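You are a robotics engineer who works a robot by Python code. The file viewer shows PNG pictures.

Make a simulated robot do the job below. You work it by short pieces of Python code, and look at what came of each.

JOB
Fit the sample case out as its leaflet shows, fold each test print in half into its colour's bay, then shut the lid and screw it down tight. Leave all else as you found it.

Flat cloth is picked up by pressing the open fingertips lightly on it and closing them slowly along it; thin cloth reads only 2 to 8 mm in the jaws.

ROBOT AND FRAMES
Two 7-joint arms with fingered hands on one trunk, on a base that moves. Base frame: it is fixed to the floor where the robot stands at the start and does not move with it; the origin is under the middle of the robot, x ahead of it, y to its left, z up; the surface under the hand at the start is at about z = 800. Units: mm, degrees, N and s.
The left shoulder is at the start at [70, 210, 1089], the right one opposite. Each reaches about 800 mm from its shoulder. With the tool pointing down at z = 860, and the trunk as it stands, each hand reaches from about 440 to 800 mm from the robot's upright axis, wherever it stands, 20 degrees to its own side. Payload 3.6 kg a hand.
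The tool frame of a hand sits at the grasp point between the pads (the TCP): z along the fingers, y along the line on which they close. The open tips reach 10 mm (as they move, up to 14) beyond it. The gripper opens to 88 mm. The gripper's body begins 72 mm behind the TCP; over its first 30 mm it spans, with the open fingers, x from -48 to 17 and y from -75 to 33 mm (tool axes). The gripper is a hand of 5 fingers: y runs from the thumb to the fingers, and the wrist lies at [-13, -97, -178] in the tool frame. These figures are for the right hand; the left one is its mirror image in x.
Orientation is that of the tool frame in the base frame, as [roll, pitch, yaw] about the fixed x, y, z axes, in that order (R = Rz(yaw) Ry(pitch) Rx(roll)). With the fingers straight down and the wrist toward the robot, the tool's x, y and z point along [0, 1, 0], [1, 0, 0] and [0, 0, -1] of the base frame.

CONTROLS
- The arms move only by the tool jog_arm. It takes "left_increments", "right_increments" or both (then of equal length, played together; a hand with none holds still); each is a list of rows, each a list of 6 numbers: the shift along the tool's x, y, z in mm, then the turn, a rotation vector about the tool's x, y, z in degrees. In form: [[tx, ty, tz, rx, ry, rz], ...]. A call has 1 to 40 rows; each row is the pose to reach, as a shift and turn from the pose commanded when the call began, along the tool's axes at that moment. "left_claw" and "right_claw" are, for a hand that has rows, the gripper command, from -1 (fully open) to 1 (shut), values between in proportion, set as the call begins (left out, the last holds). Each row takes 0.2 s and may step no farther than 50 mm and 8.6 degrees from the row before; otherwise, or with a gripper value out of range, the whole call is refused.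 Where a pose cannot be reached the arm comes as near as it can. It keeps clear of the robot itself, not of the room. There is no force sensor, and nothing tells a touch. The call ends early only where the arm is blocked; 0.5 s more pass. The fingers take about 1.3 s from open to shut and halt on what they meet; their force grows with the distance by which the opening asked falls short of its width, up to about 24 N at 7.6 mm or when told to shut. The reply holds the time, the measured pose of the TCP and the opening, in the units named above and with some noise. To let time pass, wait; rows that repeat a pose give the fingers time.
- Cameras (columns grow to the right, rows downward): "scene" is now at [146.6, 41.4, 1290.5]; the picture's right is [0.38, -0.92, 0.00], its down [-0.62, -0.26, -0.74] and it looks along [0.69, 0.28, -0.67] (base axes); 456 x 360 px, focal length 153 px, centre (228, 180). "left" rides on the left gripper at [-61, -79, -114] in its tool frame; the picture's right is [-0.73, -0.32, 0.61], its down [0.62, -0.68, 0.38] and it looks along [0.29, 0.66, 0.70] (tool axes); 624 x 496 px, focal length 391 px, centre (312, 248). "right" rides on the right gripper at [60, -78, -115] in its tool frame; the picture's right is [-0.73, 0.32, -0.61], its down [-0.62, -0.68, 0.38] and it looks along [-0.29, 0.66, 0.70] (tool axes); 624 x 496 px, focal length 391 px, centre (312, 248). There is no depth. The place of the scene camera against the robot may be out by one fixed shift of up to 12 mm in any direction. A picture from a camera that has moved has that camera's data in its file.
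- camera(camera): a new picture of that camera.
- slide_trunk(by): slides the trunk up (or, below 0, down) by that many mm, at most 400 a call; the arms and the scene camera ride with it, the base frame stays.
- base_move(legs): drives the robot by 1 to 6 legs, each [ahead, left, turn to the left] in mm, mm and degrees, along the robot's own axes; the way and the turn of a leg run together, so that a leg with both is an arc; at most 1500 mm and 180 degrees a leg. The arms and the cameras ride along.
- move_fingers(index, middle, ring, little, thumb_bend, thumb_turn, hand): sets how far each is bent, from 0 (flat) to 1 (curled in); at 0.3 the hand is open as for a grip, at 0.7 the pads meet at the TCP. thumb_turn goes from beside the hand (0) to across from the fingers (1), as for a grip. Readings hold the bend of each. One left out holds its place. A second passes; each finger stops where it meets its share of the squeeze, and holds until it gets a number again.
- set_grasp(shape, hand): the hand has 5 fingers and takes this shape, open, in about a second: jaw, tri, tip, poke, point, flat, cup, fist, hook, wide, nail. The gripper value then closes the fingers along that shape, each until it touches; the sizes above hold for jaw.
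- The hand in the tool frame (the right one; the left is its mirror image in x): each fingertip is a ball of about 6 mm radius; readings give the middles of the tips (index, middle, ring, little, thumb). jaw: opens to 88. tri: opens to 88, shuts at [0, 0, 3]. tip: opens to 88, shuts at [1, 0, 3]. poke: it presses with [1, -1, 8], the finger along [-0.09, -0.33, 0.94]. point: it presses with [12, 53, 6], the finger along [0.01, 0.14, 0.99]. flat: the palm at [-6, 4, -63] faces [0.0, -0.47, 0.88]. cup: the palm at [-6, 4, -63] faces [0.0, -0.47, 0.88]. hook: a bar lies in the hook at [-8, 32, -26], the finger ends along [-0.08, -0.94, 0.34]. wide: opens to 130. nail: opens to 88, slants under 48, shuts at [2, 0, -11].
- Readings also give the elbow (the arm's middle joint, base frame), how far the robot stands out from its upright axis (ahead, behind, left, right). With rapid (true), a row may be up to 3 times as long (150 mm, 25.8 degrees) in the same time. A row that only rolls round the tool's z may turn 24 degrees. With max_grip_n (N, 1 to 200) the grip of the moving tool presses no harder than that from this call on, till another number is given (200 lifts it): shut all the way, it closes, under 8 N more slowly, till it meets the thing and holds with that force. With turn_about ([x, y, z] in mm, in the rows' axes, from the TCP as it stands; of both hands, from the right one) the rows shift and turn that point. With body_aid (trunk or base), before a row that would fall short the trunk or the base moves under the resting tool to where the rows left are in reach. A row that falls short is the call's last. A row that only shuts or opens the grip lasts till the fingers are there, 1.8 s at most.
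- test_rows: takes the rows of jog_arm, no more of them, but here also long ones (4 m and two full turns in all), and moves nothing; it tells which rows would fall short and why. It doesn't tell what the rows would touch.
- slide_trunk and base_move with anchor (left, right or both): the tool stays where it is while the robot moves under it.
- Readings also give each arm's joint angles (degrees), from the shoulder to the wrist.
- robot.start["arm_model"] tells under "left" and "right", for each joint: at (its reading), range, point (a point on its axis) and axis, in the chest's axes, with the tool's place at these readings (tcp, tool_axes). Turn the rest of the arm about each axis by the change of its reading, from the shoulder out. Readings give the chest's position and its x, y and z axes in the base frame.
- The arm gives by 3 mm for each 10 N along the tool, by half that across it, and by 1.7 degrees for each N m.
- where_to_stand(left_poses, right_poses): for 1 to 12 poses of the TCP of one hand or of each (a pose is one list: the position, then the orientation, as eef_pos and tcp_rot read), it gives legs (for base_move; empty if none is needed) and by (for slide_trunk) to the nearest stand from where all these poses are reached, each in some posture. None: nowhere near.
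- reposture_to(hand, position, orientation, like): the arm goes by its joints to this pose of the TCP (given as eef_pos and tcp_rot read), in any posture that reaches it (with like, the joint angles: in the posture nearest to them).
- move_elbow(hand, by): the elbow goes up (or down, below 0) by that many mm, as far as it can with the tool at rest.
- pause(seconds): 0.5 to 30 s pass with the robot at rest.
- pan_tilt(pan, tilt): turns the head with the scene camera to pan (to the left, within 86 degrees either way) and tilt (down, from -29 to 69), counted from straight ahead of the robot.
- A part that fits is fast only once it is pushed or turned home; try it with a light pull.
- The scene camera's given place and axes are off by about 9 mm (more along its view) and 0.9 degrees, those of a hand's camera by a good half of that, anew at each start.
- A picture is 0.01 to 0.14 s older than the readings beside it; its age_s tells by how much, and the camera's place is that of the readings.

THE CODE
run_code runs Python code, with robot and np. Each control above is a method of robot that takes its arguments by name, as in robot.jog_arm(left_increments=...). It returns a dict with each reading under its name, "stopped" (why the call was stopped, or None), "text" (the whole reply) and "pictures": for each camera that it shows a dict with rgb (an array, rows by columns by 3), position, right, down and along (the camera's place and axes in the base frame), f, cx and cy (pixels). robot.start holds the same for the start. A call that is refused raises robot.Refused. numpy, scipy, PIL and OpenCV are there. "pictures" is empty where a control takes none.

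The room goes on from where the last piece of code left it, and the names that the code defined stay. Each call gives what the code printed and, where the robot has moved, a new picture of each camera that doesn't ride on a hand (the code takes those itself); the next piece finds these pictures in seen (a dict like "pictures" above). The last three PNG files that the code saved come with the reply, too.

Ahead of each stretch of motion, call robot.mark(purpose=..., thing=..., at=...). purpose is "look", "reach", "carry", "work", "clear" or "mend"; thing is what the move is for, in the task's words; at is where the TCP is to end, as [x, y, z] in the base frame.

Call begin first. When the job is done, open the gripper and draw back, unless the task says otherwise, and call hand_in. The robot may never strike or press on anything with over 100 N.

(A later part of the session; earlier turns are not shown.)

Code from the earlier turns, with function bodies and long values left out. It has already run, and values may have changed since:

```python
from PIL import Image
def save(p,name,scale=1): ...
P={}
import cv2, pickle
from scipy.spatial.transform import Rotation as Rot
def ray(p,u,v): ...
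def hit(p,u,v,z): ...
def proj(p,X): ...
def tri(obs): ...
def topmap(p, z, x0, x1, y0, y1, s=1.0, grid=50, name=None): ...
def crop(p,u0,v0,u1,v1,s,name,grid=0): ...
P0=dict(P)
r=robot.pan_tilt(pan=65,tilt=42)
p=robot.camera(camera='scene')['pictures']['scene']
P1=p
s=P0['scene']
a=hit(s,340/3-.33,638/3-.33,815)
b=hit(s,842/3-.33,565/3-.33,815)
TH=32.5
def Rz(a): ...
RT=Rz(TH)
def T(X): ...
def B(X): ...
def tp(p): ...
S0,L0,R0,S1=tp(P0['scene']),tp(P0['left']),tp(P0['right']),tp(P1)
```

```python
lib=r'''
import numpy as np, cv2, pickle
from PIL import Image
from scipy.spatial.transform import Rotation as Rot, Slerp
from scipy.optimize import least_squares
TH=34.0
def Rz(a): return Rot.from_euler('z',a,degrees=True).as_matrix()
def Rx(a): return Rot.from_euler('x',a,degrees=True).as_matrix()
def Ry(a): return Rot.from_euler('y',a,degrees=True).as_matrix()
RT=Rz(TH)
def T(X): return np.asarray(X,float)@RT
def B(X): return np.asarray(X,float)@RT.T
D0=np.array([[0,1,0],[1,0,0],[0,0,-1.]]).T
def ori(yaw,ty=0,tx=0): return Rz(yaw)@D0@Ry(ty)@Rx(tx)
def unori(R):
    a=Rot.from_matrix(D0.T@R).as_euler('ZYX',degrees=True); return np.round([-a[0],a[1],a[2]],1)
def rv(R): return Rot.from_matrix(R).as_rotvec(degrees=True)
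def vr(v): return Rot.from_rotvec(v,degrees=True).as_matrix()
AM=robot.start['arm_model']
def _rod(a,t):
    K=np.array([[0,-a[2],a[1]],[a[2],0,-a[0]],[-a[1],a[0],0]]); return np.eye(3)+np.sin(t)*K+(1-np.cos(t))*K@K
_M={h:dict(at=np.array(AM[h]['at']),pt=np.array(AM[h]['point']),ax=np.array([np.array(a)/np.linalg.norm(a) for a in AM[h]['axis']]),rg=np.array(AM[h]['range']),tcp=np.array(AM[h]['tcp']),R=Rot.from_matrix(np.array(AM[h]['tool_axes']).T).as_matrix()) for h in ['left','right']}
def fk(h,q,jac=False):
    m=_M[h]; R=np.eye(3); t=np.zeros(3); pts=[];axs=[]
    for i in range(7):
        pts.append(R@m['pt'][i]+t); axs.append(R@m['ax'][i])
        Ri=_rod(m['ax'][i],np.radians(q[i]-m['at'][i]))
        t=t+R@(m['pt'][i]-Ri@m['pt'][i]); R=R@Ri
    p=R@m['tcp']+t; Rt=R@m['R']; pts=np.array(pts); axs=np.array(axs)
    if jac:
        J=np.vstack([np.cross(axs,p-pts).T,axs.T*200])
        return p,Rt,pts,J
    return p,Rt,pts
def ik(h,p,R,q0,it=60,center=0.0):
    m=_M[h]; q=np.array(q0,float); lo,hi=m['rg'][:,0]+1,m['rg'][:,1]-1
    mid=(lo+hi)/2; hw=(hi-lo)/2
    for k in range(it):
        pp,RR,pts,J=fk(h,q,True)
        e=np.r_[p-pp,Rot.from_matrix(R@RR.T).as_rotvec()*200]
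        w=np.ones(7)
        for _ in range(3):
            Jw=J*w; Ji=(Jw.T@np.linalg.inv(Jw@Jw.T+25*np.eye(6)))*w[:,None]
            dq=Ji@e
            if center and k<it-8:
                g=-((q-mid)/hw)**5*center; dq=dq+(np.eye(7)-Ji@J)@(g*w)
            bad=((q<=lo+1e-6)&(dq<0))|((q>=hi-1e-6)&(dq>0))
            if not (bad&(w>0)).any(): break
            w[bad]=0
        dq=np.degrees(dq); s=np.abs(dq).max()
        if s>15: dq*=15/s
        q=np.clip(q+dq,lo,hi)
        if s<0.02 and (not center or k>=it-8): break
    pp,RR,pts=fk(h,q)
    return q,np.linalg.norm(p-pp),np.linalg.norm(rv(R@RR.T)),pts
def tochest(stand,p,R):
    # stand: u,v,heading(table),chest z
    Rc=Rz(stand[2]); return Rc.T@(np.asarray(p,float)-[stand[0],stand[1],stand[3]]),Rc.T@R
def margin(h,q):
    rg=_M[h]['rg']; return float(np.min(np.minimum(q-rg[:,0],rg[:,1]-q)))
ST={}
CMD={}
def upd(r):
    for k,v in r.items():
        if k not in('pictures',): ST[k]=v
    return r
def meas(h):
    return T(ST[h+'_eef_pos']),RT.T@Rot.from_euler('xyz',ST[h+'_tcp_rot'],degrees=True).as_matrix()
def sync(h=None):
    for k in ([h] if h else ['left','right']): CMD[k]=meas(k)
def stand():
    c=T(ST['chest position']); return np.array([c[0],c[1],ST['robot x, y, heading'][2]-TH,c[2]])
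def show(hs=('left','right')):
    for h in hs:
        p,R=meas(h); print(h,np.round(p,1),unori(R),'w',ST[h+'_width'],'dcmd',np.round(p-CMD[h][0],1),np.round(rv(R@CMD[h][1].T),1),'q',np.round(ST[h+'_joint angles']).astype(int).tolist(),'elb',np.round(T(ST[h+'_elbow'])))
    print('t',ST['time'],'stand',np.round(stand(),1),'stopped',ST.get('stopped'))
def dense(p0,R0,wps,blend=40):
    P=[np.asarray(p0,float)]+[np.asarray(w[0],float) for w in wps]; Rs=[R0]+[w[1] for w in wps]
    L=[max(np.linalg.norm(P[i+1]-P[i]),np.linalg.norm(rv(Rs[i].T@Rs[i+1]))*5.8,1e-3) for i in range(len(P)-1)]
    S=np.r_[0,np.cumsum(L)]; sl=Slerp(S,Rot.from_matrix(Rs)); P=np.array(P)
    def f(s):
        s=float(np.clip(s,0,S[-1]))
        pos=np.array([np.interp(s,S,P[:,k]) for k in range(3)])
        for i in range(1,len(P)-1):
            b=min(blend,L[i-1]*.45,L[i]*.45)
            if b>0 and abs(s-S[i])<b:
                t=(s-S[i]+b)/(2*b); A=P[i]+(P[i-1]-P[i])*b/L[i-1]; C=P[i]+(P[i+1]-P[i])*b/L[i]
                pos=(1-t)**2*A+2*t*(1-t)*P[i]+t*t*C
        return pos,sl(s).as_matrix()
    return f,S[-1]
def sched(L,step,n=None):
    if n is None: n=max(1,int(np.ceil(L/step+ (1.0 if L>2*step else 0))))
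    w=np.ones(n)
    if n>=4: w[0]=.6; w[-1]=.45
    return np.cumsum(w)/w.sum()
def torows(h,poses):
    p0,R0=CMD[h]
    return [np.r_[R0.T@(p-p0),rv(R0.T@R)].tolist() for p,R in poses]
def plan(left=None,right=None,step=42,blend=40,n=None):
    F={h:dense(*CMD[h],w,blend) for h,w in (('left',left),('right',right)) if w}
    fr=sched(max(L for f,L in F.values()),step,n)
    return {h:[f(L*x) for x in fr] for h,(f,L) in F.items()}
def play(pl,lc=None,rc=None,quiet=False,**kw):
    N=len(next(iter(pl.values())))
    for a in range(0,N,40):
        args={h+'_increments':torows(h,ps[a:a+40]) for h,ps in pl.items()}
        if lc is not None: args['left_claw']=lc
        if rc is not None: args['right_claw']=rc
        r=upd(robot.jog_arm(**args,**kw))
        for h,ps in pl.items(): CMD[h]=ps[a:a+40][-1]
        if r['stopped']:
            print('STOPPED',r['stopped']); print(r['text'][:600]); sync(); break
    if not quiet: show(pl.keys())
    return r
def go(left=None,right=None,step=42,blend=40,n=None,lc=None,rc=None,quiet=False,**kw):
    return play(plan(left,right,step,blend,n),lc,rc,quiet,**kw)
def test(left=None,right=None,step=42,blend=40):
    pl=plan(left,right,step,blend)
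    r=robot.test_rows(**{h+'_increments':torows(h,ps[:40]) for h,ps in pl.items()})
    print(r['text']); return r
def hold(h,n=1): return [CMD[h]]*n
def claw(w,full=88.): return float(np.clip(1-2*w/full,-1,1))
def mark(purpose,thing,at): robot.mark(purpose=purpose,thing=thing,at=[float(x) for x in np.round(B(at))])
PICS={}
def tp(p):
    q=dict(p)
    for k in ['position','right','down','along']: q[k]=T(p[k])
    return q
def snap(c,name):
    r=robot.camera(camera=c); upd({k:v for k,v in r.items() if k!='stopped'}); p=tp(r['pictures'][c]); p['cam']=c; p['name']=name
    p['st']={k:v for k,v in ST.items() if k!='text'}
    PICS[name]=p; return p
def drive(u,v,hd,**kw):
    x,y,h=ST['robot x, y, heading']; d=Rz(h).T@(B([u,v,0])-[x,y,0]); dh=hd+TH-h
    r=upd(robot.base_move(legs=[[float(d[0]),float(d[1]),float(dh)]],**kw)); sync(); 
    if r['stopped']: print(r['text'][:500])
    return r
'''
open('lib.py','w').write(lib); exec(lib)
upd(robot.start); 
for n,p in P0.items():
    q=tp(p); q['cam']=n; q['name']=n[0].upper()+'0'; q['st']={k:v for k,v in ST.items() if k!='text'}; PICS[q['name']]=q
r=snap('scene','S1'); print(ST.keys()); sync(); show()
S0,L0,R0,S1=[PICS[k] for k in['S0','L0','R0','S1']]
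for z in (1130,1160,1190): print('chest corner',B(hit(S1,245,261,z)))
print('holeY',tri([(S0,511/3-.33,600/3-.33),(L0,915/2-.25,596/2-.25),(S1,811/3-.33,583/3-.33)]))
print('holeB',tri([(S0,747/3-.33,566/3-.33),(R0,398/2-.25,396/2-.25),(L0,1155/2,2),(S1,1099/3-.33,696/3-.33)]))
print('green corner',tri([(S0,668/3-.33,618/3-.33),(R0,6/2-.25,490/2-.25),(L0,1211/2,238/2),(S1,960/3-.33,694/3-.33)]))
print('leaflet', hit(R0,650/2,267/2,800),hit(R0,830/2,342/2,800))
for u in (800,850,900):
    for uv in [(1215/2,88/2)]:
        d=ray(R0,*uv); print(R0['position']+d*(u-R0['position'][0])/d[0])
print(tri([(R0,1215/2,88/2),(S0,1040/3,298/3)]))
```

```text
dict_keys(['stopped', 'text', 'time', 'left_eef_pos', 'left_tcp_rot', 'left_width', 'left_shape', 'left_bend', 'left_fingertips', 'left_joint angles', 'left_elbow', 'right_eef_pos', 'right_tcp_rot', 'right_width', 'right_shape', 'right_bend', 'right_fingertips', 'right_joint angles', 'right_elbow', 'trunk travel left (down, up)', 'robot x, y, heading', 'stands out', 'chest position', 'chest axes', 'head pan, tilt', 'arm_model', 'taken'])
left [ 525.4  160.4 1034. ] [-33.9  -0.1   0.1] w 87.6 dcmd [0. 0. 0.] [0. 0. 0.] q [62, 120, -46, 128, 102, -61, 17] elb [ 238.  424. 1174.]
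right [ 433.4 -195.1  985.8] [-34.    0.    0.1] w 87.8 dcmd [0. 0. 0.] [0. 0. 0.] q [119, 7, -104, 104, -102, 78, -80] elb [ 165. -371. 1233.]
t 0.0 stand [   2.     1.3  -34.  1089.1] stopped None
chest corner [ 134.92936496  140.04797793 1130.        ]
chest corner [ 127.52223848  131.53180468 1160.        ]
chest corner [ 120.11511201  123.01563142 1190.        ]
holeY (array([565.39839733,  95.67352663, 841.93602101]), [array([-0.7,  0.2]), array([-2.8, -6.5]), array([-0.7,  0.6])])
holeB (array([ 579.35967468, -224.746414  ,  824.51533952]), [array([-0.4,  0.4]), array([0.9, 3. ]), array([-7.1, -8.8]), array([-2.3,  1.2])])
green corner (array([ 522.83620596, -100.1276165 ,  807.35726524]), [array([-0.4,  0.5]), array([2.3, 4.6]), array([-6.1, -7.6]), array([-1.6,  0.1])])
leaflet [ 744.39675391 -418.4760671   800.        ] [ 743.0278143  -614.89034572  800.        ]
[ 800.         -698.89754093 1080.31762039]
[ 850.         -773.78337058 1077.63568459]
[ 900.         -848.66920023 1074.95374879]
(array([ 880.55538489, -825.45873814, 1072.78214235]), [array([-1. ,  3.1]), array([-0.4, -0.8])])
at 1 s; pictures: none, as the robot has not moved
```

```python
print(robot.camera(camera='left').keys())
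MOUNT={}
for h,n in (('left','L0'),('right','R0')):
    p=PICS[n]; pos,R=meas(h)
    MOUNT[h]=(R.T@(p['position']-pos),R.T@np.array([p['right'],p['down'],p['along']]).T)
    print(MOUNT[h])
def vcam(h,pos,R):
    t,Rc=MOUNT[h]; C=R@Rc
    return dict(position=np.asarray(pos)+R@t,right=C[:,0],down=C[:,1],along=C[:,2],f=391.1,cx=312.,cy=248.)
LF=np.array([[744,-418,800],[744,-825,800],[880,-825,1073],[880,-418,1073]])
for pos,o in [((540,-450,1020),(-10,0,-20)),((540,-480,1020),(0,0,-15)),((560,-450,1000),(-10,0,-15)),((540,-420,1020),(-15,0,-12))]:
    print(pos,o,np.round(proj(vcam('right',pos,ori(*o)),LF)).tolist())
    q,e,er,pts=ik('right',*tochest(stand(),pos,ori(*o)),ST['right_joint angles'],center=.1); print(np.round(q),e,er)
# reach tests for dividers
def reach(h,st,poses,q0=None,pr=True):
    q=np.array(ST[h+'_joint angles']) if q0 is None else q0; out=[]
    for p,R in poses:
        q,e,er,pts=ik(h,*tochest(st,p,R),q,center=.1)
        el=Rz(st[2])@pts[3]+[st[0],st[1],st[3]]
        out.append((e,er,margin(h,q)))
        if pr: print('  ',np.round(p),unori(R),'q',np.round(q).astype(int).tolist(),'e %.1f %.1f m %.0f'%(e,er,margin(h,q)),'elb',np.round(el))
    return out
for st in [(40,100,-34,1089),(40,200,-34,1089),(40,100,-20,1089)]:
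  for o in [(-90,0,0),(-90,30,0),(-90,45,0)]:
    print(st,o); reach('left',st,[((735,v,840),ori(*o)) for v in (560,470,130,-30,-190)])
```

```text
dict_keys(['stopped', 'text', 'taken', 'pictures'])
(array([ -61.16159871,  -78.9051814 , -113.75588421]), array([[-0.72467446,  0.62565617,  0.28896771],
       [-0.32370572, -0.67914141,  0.65871662],
       [ 0.60843162,  0.38379452,  0.6946481 ]]))
(array([  59.4       ,  -78.90216369, -115.76246613]), array([[-0.7259    , -0.6233    , -0.2909    ],
       [ 0.32294062, -0.68213382,  0.65601654],
       [-0.60726456,  0.38229113,  0.6964561 ]]))
(540, -450, 1020) (-10, 0, -20) [[131.0, 264.0], [392.0, 406.0], [520.0, 238.0], [312.0, 14.0]]
[ 105.   29. -103.   77. -107.   37. -142.] 4.6508473733141056e-05 2.77751636592088e-05
(540, -480, 1020) (0, 0, -15) [[156.0, 243.0], [411.0, 432.0], [575.0, 266.0], [354.0, 12.0]]
[  95.   30.  -84.   65.  -97.   47. -171.] 25.192602855409966 5.838159020692235
(560, -450, 1000) (-10, 0, -15) [[151.0, 247.0], [417.0, 397.0], [566.0, 225.0], [349.0, -28.0]]
[ 102.   23. -100.   66. -100.   41. -152.] 8.292266197243846e-05 4.1104114803683166e-05
(540, -420, 1020) (-15, 0, -12) [[169.0, 240.0], [413.0, 361.0], [551.0, 201.0], [346.0, -28.0]]
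[ 107.   23. -102.   74. -104.   49. -138.] 2.2767087384619195e-05 1.190355295276303e-05
(40, 100, -34, 1089) (-90, 0, 0)
   [735 560 840] [-90.   0.   0.] q [102, 81, -146, 24, 163, -80, -123] e 36.4 15.0 m 1 elb [ 439.  444. 1080.]
   [735 470 840] [-90.   0.   0.] q [105, 77, -146, 31, 163, -80, -116] e 16.2 7.6 m 1 elb [ 452.  429. 1089.]
   [735 130 840] [-90.   0.   0.] q [77, 64, -84, 63, 121, -64, -66] e 0.0 0.0 m 17 elb [ 491.  363. 1057.]
   [735 -30 840] [-90.   0.   0.] q [76, 41, -75, 51, 108, -64, -54] e 0.0 0.0 m 17 elb [ 516.  245. 1036.]
   [ 735 -190  840] [-90.   0.   0.] q [79, 12, -74, 22, 104, -62, -56] e 36.9 0.6 m 19 elb [ 485.   97. 1041.]
(40, 100, -34, 1089) (-90, 30, 0)
   [735 560 840] [-90.  30.  -0.] q [49, 83, -78, 17, 163, -80, -144] e 8.9 3.0 m 1 elb [ 425.  455. 1052.]
   [735 470 840] [-90.  30.  -0.] q [67, 94, -93, 53, 158, -61, -133] e 0.0 0.0 m 6 elb [ 389.  488. 1087.]
   [735 130 840] [-90.  30.  -0.] q [61, 77, -71, 93, 91, -35, -55] e 0.0 0.0 m 46 elb [ 450.  428. 1051.]
   [735 -30 840] [-90.  30.  -0.] q [66, 53, -70, 84, 69, -43, -34] e 0.0 0.0 m 38 elb [ 501.  314. 1014.]
   [ 735 -190  840] [-90.  30.  -0.] q [72, 23, -70, 54, 63, -44, -35] e 0.0 0.0 m 37 elb [ 499.  153. 1010.]
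(40, 100, -34, 1089) (-90, 45, 0)
   [735 560 840] [-90.  45.  -0.] q [169, 107, -146, 29, 118, -79, -147] e 1.4 0.4 m 1 elb [ 387.  476. 1011.]
   [735 470 840] [-90.  45.  -0.] q [138, 113, -133, 65, 125, -58, -130] e 0.0 0.0 m 14 elb [ 334.  505. 1003.]
   [735 130 840] [-90.  45.  -0.] q [77, 81, -97, 102, 58, -18, -28] e 0.0 0.0 m 42 elb [ 442.  440. 1070.]
   [735 -30 840] [-90.  45.  -0.] q [68, 56, -81, 93, 41, -34, -13] e 0.0 0.0 m 47 elb [ 498.  330. 1023.]
   [ 735 -190  840] [-90.  45.  -0.] q [70, 26, -75, 66, 38, -39, -17] e 0.0 0.0 m 42 elb [501. 174. 998.]
(40, 200, -34, 1089) (-90, 0, 0)
   [735 560 840] [-90.   0.   0.] q [105, 76, -146, 32, 163, -80, -115] e 14.4 6.8 m 1 elb [ 454.  527. 1090.]
   [735 470 840] [-90.   0.   0.] q [103, 71, -142, 36, 163, -80, -108] e 0.4 0.2 m 1 elb [ 471.  502. 1094.]
   [735 130 840] [-90.   0.   0.] q [78, 51, -83, 59, 116, -61, -58] e 0.0 0.0 m 20 elb [ 512.  398. 1050.]
   [735 -30 840] [-90.   0.   0.] q [80, 13, -67, 14, 101, -67, -65] e 1.3 0.1 m 12 elb [ 489.  203. 1050.]
   [ 735 -190  840] [-90.   0.   0.] q [77, 2, -71, 18, 97, -60, -51] e 105.1 2.1 m 16 elb [ 456.  153. 1033.]
(40, 200, -34, 1089) (-90, 30, 0)
   [735 560 840] [-90.  30.  -0.] q [90, 96, -111, 56, 151, -60, -129] e 0.0 0.0 m 13 elb [ 383.  591. 1080.]
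   [735 470 840] [-90.  30.  -0.] q [85, 97, -103, 75, 141, -46, -113] e 0.0 0.0 m 23 elb [ 378.  595. 1084.]
   [735 130 840] [-90.  30.  -0.] q [74, 63, -84, 90, 78, -35, -37] e 0.0 0.0 m 46 elb [ 490.  463. 1047.]
   [735 -30 840] [-90.  30.  -0.] q [73, 36, -78, 69, 66, -42, -30] e 0.0 0.0 m 39 elb [ 513.  321. 1020.]
   [ 735 -190  840] [-90.  30.  -0.] q [79, -6, -83, 9, 91, -36, -58] e 36.1 1.4 m 7 elb [ 427.  120. 1035.]
(40, 200, -34, 1089) (-90, 45, 0)
   [735 560 840] [-90.  45.  -0.] q [133, 111, -132, 67, 129, -55, -130] e 0.0 0.0 m 15 elb [ 332.  608. 1013.]
   [735 470 840] [-90.  45.  -0.] q [118, 107, -129, 85, 130, -36, -119] e 0.0 0.0 m 18 elb [ 337.  613. 1041.]
   [735 130 840] [-90.  45.  -0.] q [74, 66, -91, 98, 43, -28, -11] e 0.0 0.0 m 46 elb [ 484.  476. 1049.]
   [735 -30 840] [-90.  45.  -0.] q [70, 38, -80, 79, 39, -38, -12] e 0.0 0.0 m 43 elb [ 510.  337. 1008.]
   [ 735 -190  840] [-90.  45.  -0.] q [76, -5, -73, 16, 55, -27, -43] e 0.0 0.0 m 14 elb [ 429.  124. 1027.]
(40, 100, -20, 1089) (-90, 0, 0)
   [735 560 840] [-90.   0.   0.] q [92, 61, -134, 20, 163, -80, -120] e 41.9 15.0 m 1 elb [ 421.  458. 1075.]
   [735 470 840] [-90.   0.   0.] q [93, 56, -133, 25, 163, -80, -113] e 21.7 8.5 m 1 elb [ 436.  437. 1079.]
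   [735 130 840] [-90.   0.   0.] q [79, 36, -82, 42, 118, -71, -71] e 0.0 0.0 m 10 elb [ 475.  329. 1046.]
   [735 -30 840] [-90.   0.   0.] q [80, 10, -74, 21, 107, -69, -68] e 14.4 0.2 m 12 elb [ 469.  192. 1045.]
   [ 735 -190  840] [-90.   0.   0.] q [78, -4, -76, 21, 103, -61, -56] e 96.9 1.8 m 19 elb [ 440.  126. 1033.]
(40, 100, -20, 1089) (-90, 30, 0)
   [735 560 840] [-90.  30.  -0.] q [71, 61, -59, 8, 121, -80, -139] e 9.5 5.7 m 1 elb [ 421.  454. 1050.]
   [735 470 840] [-90.  30.  -0.] q [53, 71, -50, 47, 123, -68, -119] e 0.0 0.0 m 13 elb [ 374.  501. 1031.]
   [735 130 840] [-90.  30.  -0.] q [62, 51, -64, 81, 84, -46, -59] e 0.0 0.0 m 35 elb [ 434.  416. 1003.]
   [735 -30 840] [-90.  30.  -0.] q [69, 28, -69, 67, 70, -46, -45] e 0.0 0.0 m 35 elb [469. 291. 999.]
   [ 735 -190  840] [-90.  30.  -0.] q [79, -14, -73, 8, 87, -39, -69] e 18.0 0.7 m 6 elb [ 412.   81. 1042.]
(40, 100, -20, 1089) (-90, 45, 0)
   [735 560 840] [-90.  45.  -0.] q [50, 67, -36, 23, 125, -75, -147] e 0.0 0.0 m 6 elb [ 382.  490. 1021.]
   [735 470 840] [-90.  45.  -0.] q [16, 67, -4, 61, 113, -60, -124] e 0.0 0.0 m 21 elb [330. 517. 984.]
   [735 130 840] [-90.  45.  -0.] q [42, 48, -41, 91, 60, -43, -59] e 0.0 0.0 m 38 elb [402. 421. 943.]
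   [735 -30 840] [-90.  45.  -0.] q [54, 26, -52, 78, 42, -46, -44] e 0.0 0.0 m 35 elb [442. 298. 938.]
   [ 735 -190  840] [-90.  45.  -0.] q [69, -3, -62, 37, 43, -35, -44] e 0.0 0.0 m 20 elb [433. 132. 994.]
at 1 s; pictures: none, as the robot has not moved
```

```python
tg=(535,-440,1025)
mark("look","leaflet",tg)
go(right=[(tg,ori(-12,0,-22))])
R1=snap('right','R1')
r=upd(robot.pan_tilt(pan=30,tilt=45))
S2=snap('scene','S2')
save(R1,'a.png',2); save(S2,'b.png',3)
```

```text
right [ 531.3 -438.9 1025.2] [-12.    0.1 -21.8] w 87.6 dcmd [-3.7  1.1  0.2] [0.1 0.2 0. ] q [112, 30, -112, 84, -113, 34, -127] elb [  86. -468. 1183.]
t 4.2 stand [ 2.6000e+00 -9.0000e-01 -3.4000e+01  1.0891e+03] stopped None
at 6 s; pictures: scene, a.png, b.png
```

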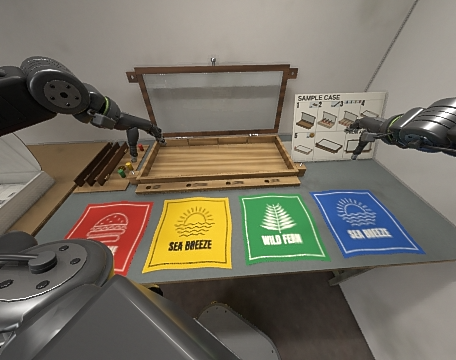

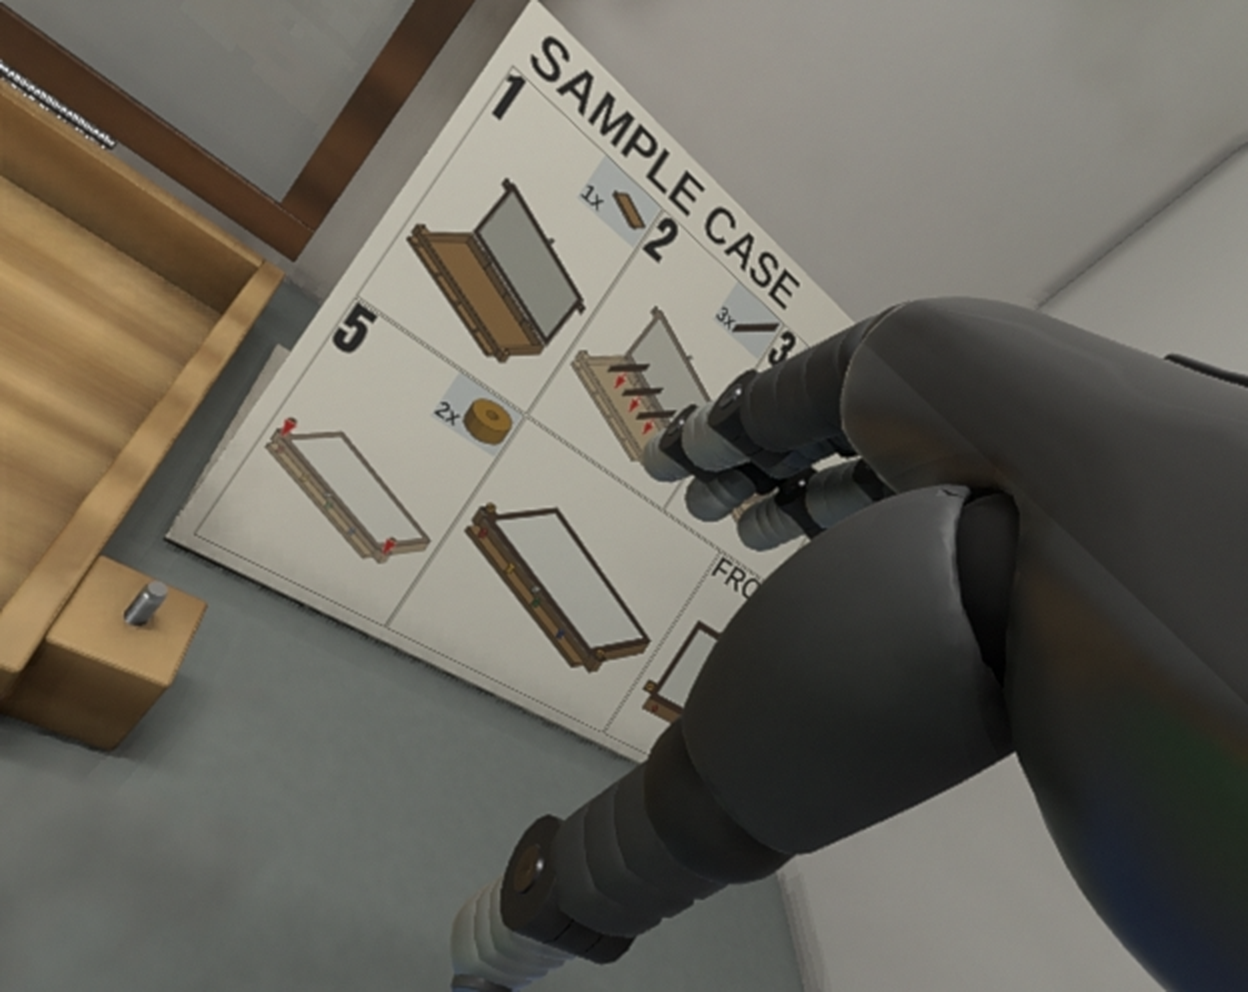

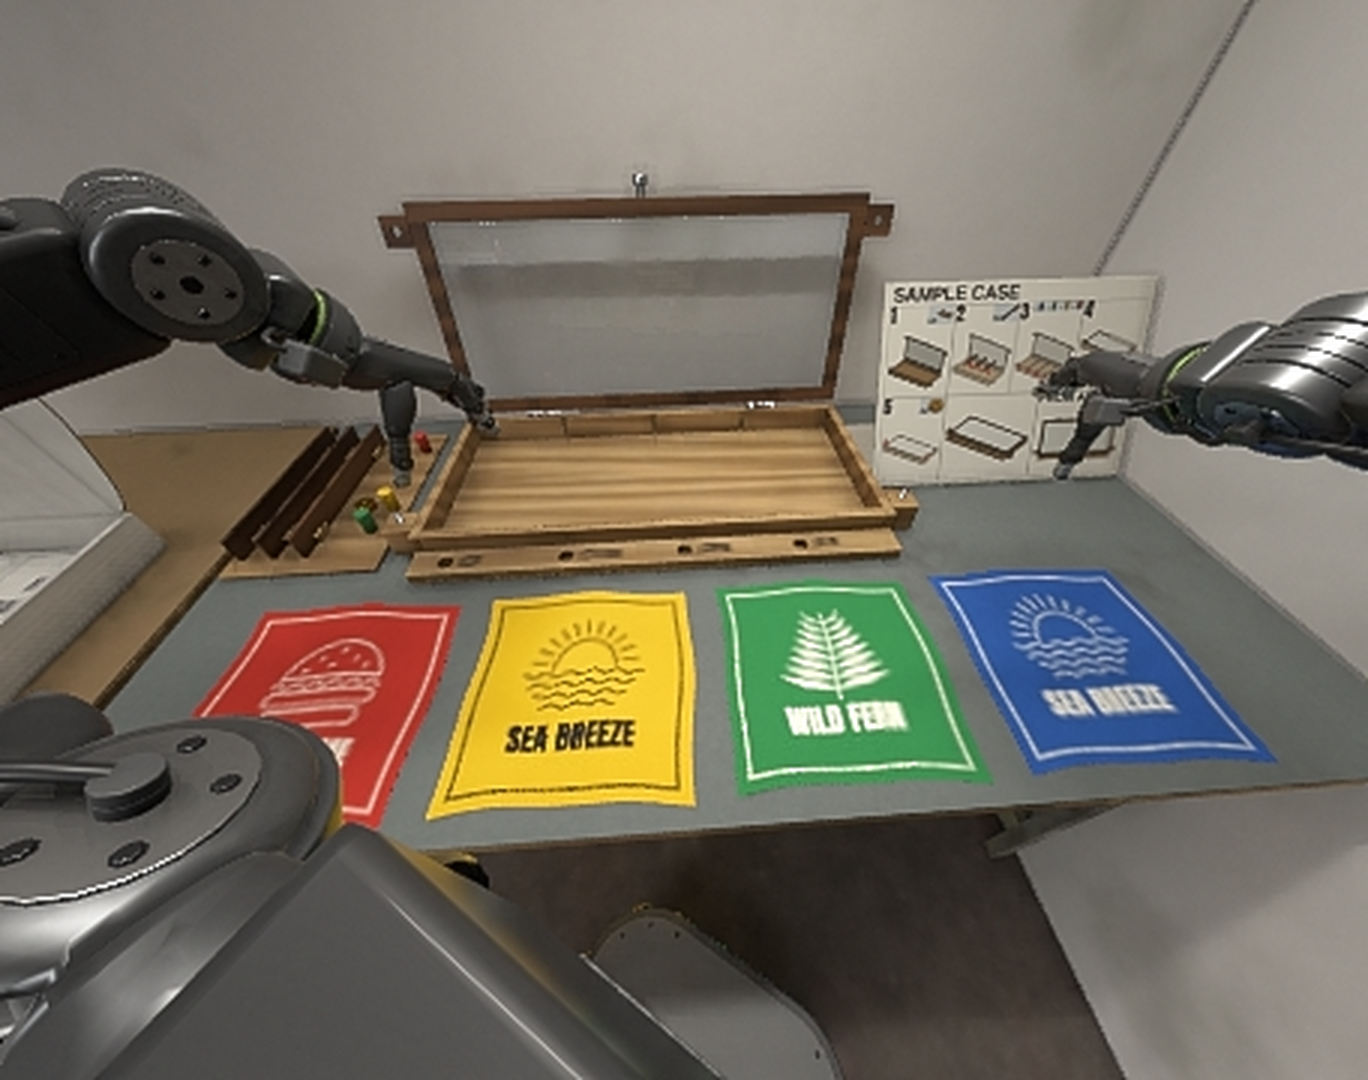

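```python
show()
print(ST['robot x, y, heading'],ST['chest position'],ST['chest axes'])
def planemap(p,O,ex,ey,w,h,s):
    a,b=np.meshgrid(np.arange(0,w,1/s),np.arange(0,h,1/s))
    W=O+a[...,None]*ex+b[...,None]*ey
    uv=proj(p,W).astype(np.float32)
    return cv2.remap(p['rgb'],uv[...,0],uv[...,1],cv2.INTER_CUBIC)
ey=np.array([744-880,0,800-1073.]);ey/=np.linalg.norm(ey)
O=np.array([880,-400,1073.])-ey*10
Image.fromarray(planemap(R1,O,np.array([0,-1,0.]),ey,440,330,3)).save('a.png')
Image.fromarray(planemap(R0,O,np.array([0,-1,0.]),ey,440,330,3)).save('b.png')
crop(S2,100,260,300,360,6,'c.png',20)
print(hit(S2,160,290,0),hit(S2,160,290,200),hit(S2,160,290,400))
print('base corner',hit(S2,215,303,200),hit(S2,215,303,100))
print(tri([(S2,488/3,880/3),(S0,420/3,980/3)]))
```

```text
left [ 525.3  160.5 1034.3] [-33.9  -0.1   0.1] w 87.6 dcmd [-0.1  0.1  0.3] [0. 0. 0.] q [62, 120, -46, 128, 102, -61, 17] elb [ 240.  425. 1166.]
right [ 531.3 -438.9 1025.3] [-12.1   0.  -21.8] w 87.6 dcmd [-3.7  1.1  0.3] [ 0.   0.2 -0.1] q [112, 30, -112, 84, -113, 34, -127] elb [  86. -468. 1183.]
t 5.6 stand [ 2.6000e+00 -1.0000e+00 -3.4000e+01  1.0891e+03] stopped None
[-2.2, -0.1, -0.0] [2.7, 0.6, 1089.1] [[1.0, 0.0, -0.002], [0.0, 1.0, -0.001], [0.002, 0.001, 1.0]]
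[381.00677001 419.23757435   0.        ] [343.95403371 348.50237433 200.        ] [306.90129741 277.76717431 400.        ]
base corner [262.29032247  29.1238939  200.        ] [273.28869364  35.0502623  100.        ]
(array([ 173.54792371,   25.57379474, 1103.95623232]), [array([-0. ,  0.1]), array([-0. , -0.1])])
at 6 s; pictures: a.png, b.png, c.png
```

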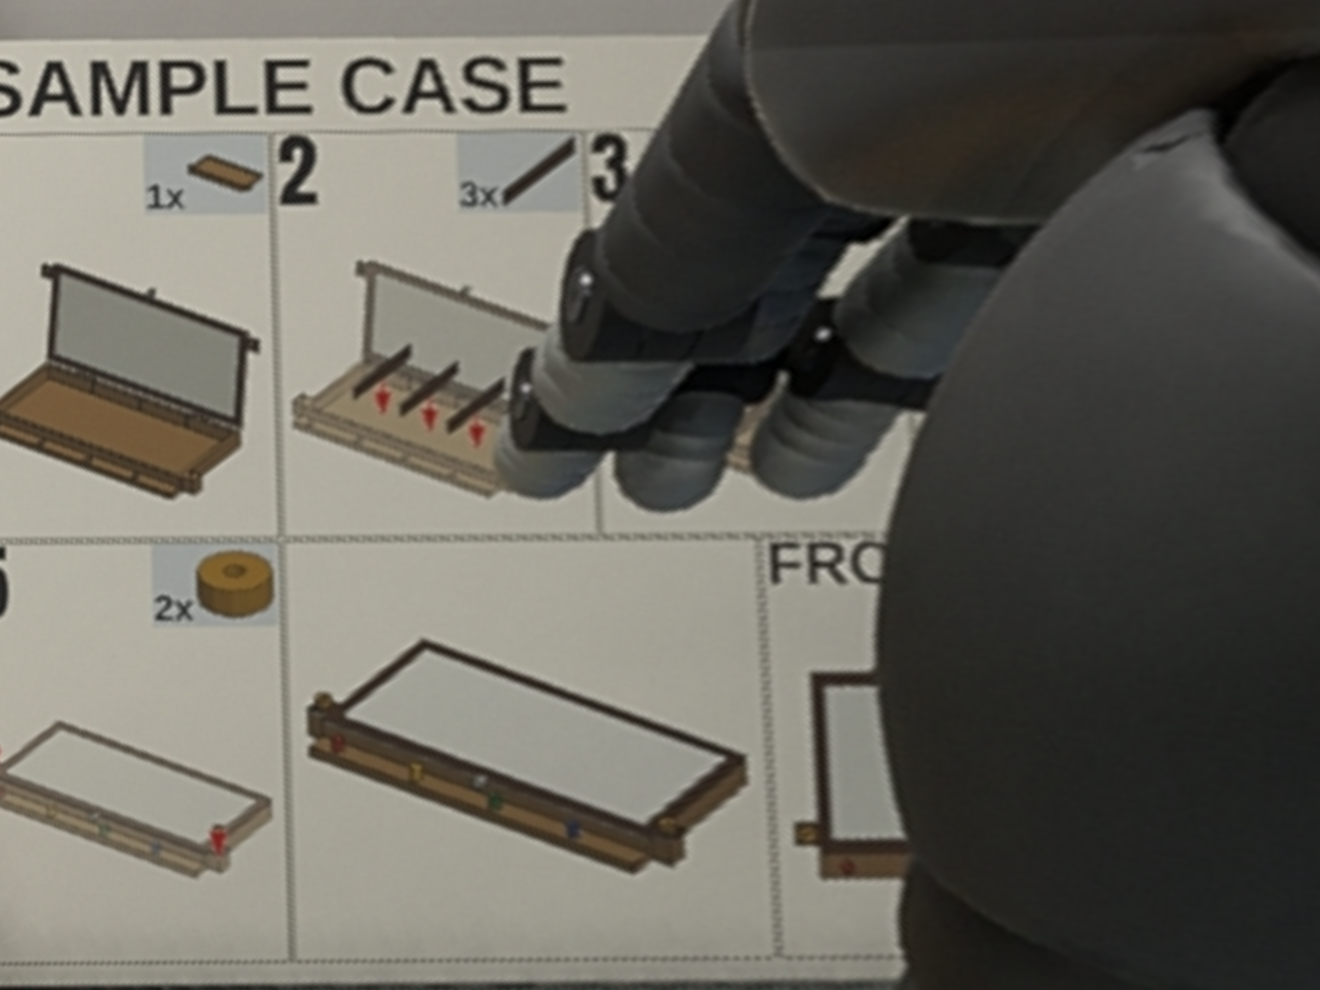

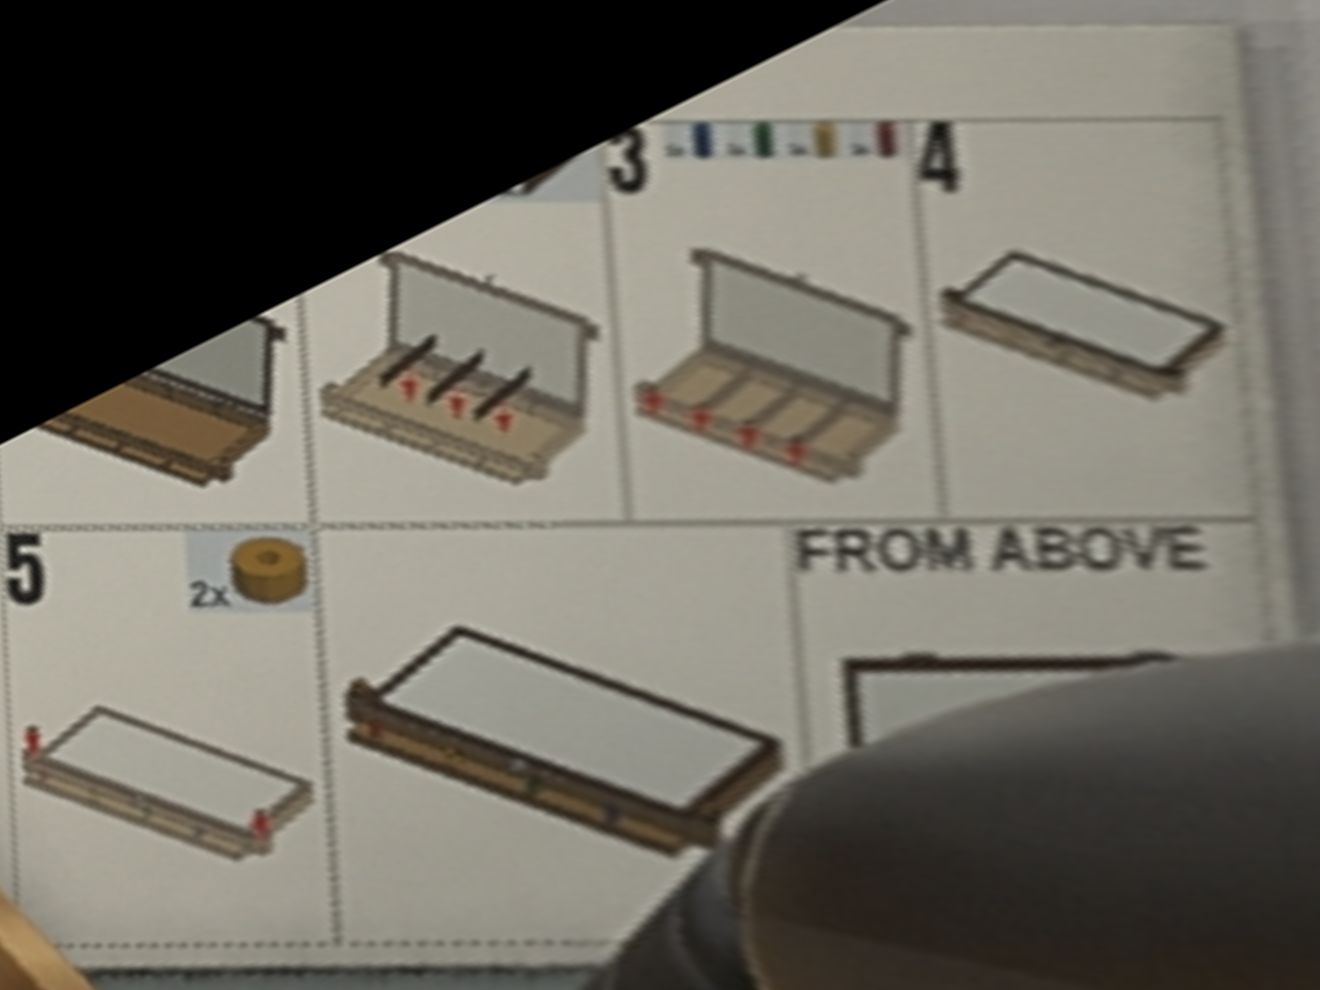

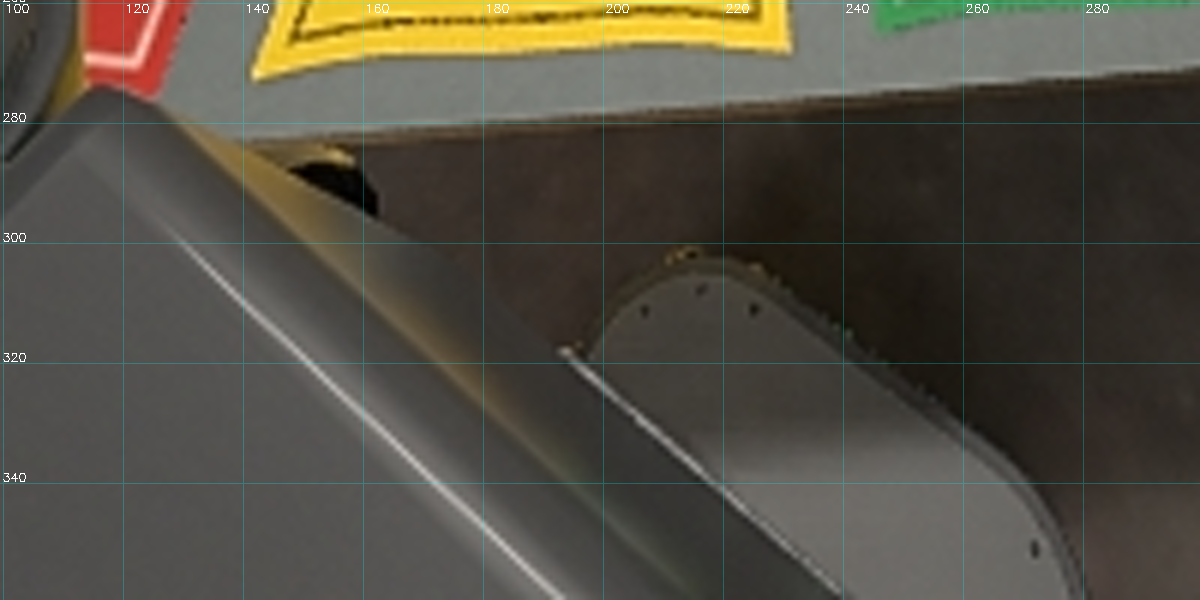

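```python
mark("reach","divider",(560,300,1034))
r=drive(32,140,-34)
show()
print(ST['robot x, y, heading'])
L1=snap('left','L1'); R2=snap('right','R2'); S3=snap('scene','S3')
save(L1,'a.png',2); save(R2,'b.png',2); save(S3,'c.png',3)
```

```text
left [ 559.9  297.9 1034.9] [-34.   -0.1   0.1] w 87.6 dcmd [0. 0. 0.] [0. 0. 0.] q [62, 120, -46, 128, 102, -61, 17] elb [ 278.  562. 1171.]
right [ 566.2 -301.8 1025.2] [-12.1   0.1 -21.8] w 87.6 dcmd [0. 0. 0.] [0. 0. 0.] q [112, 30, -112, 84, -113, 34, -127] elb [ 122. -331. 1185.]
t 7.6 stand [  37.9  137.3  -34.2 1089.2] stopped None
[-46.9, 133.5, -0.2]
at 8 s; pictures: scene, a.png, b.png, c.png
```

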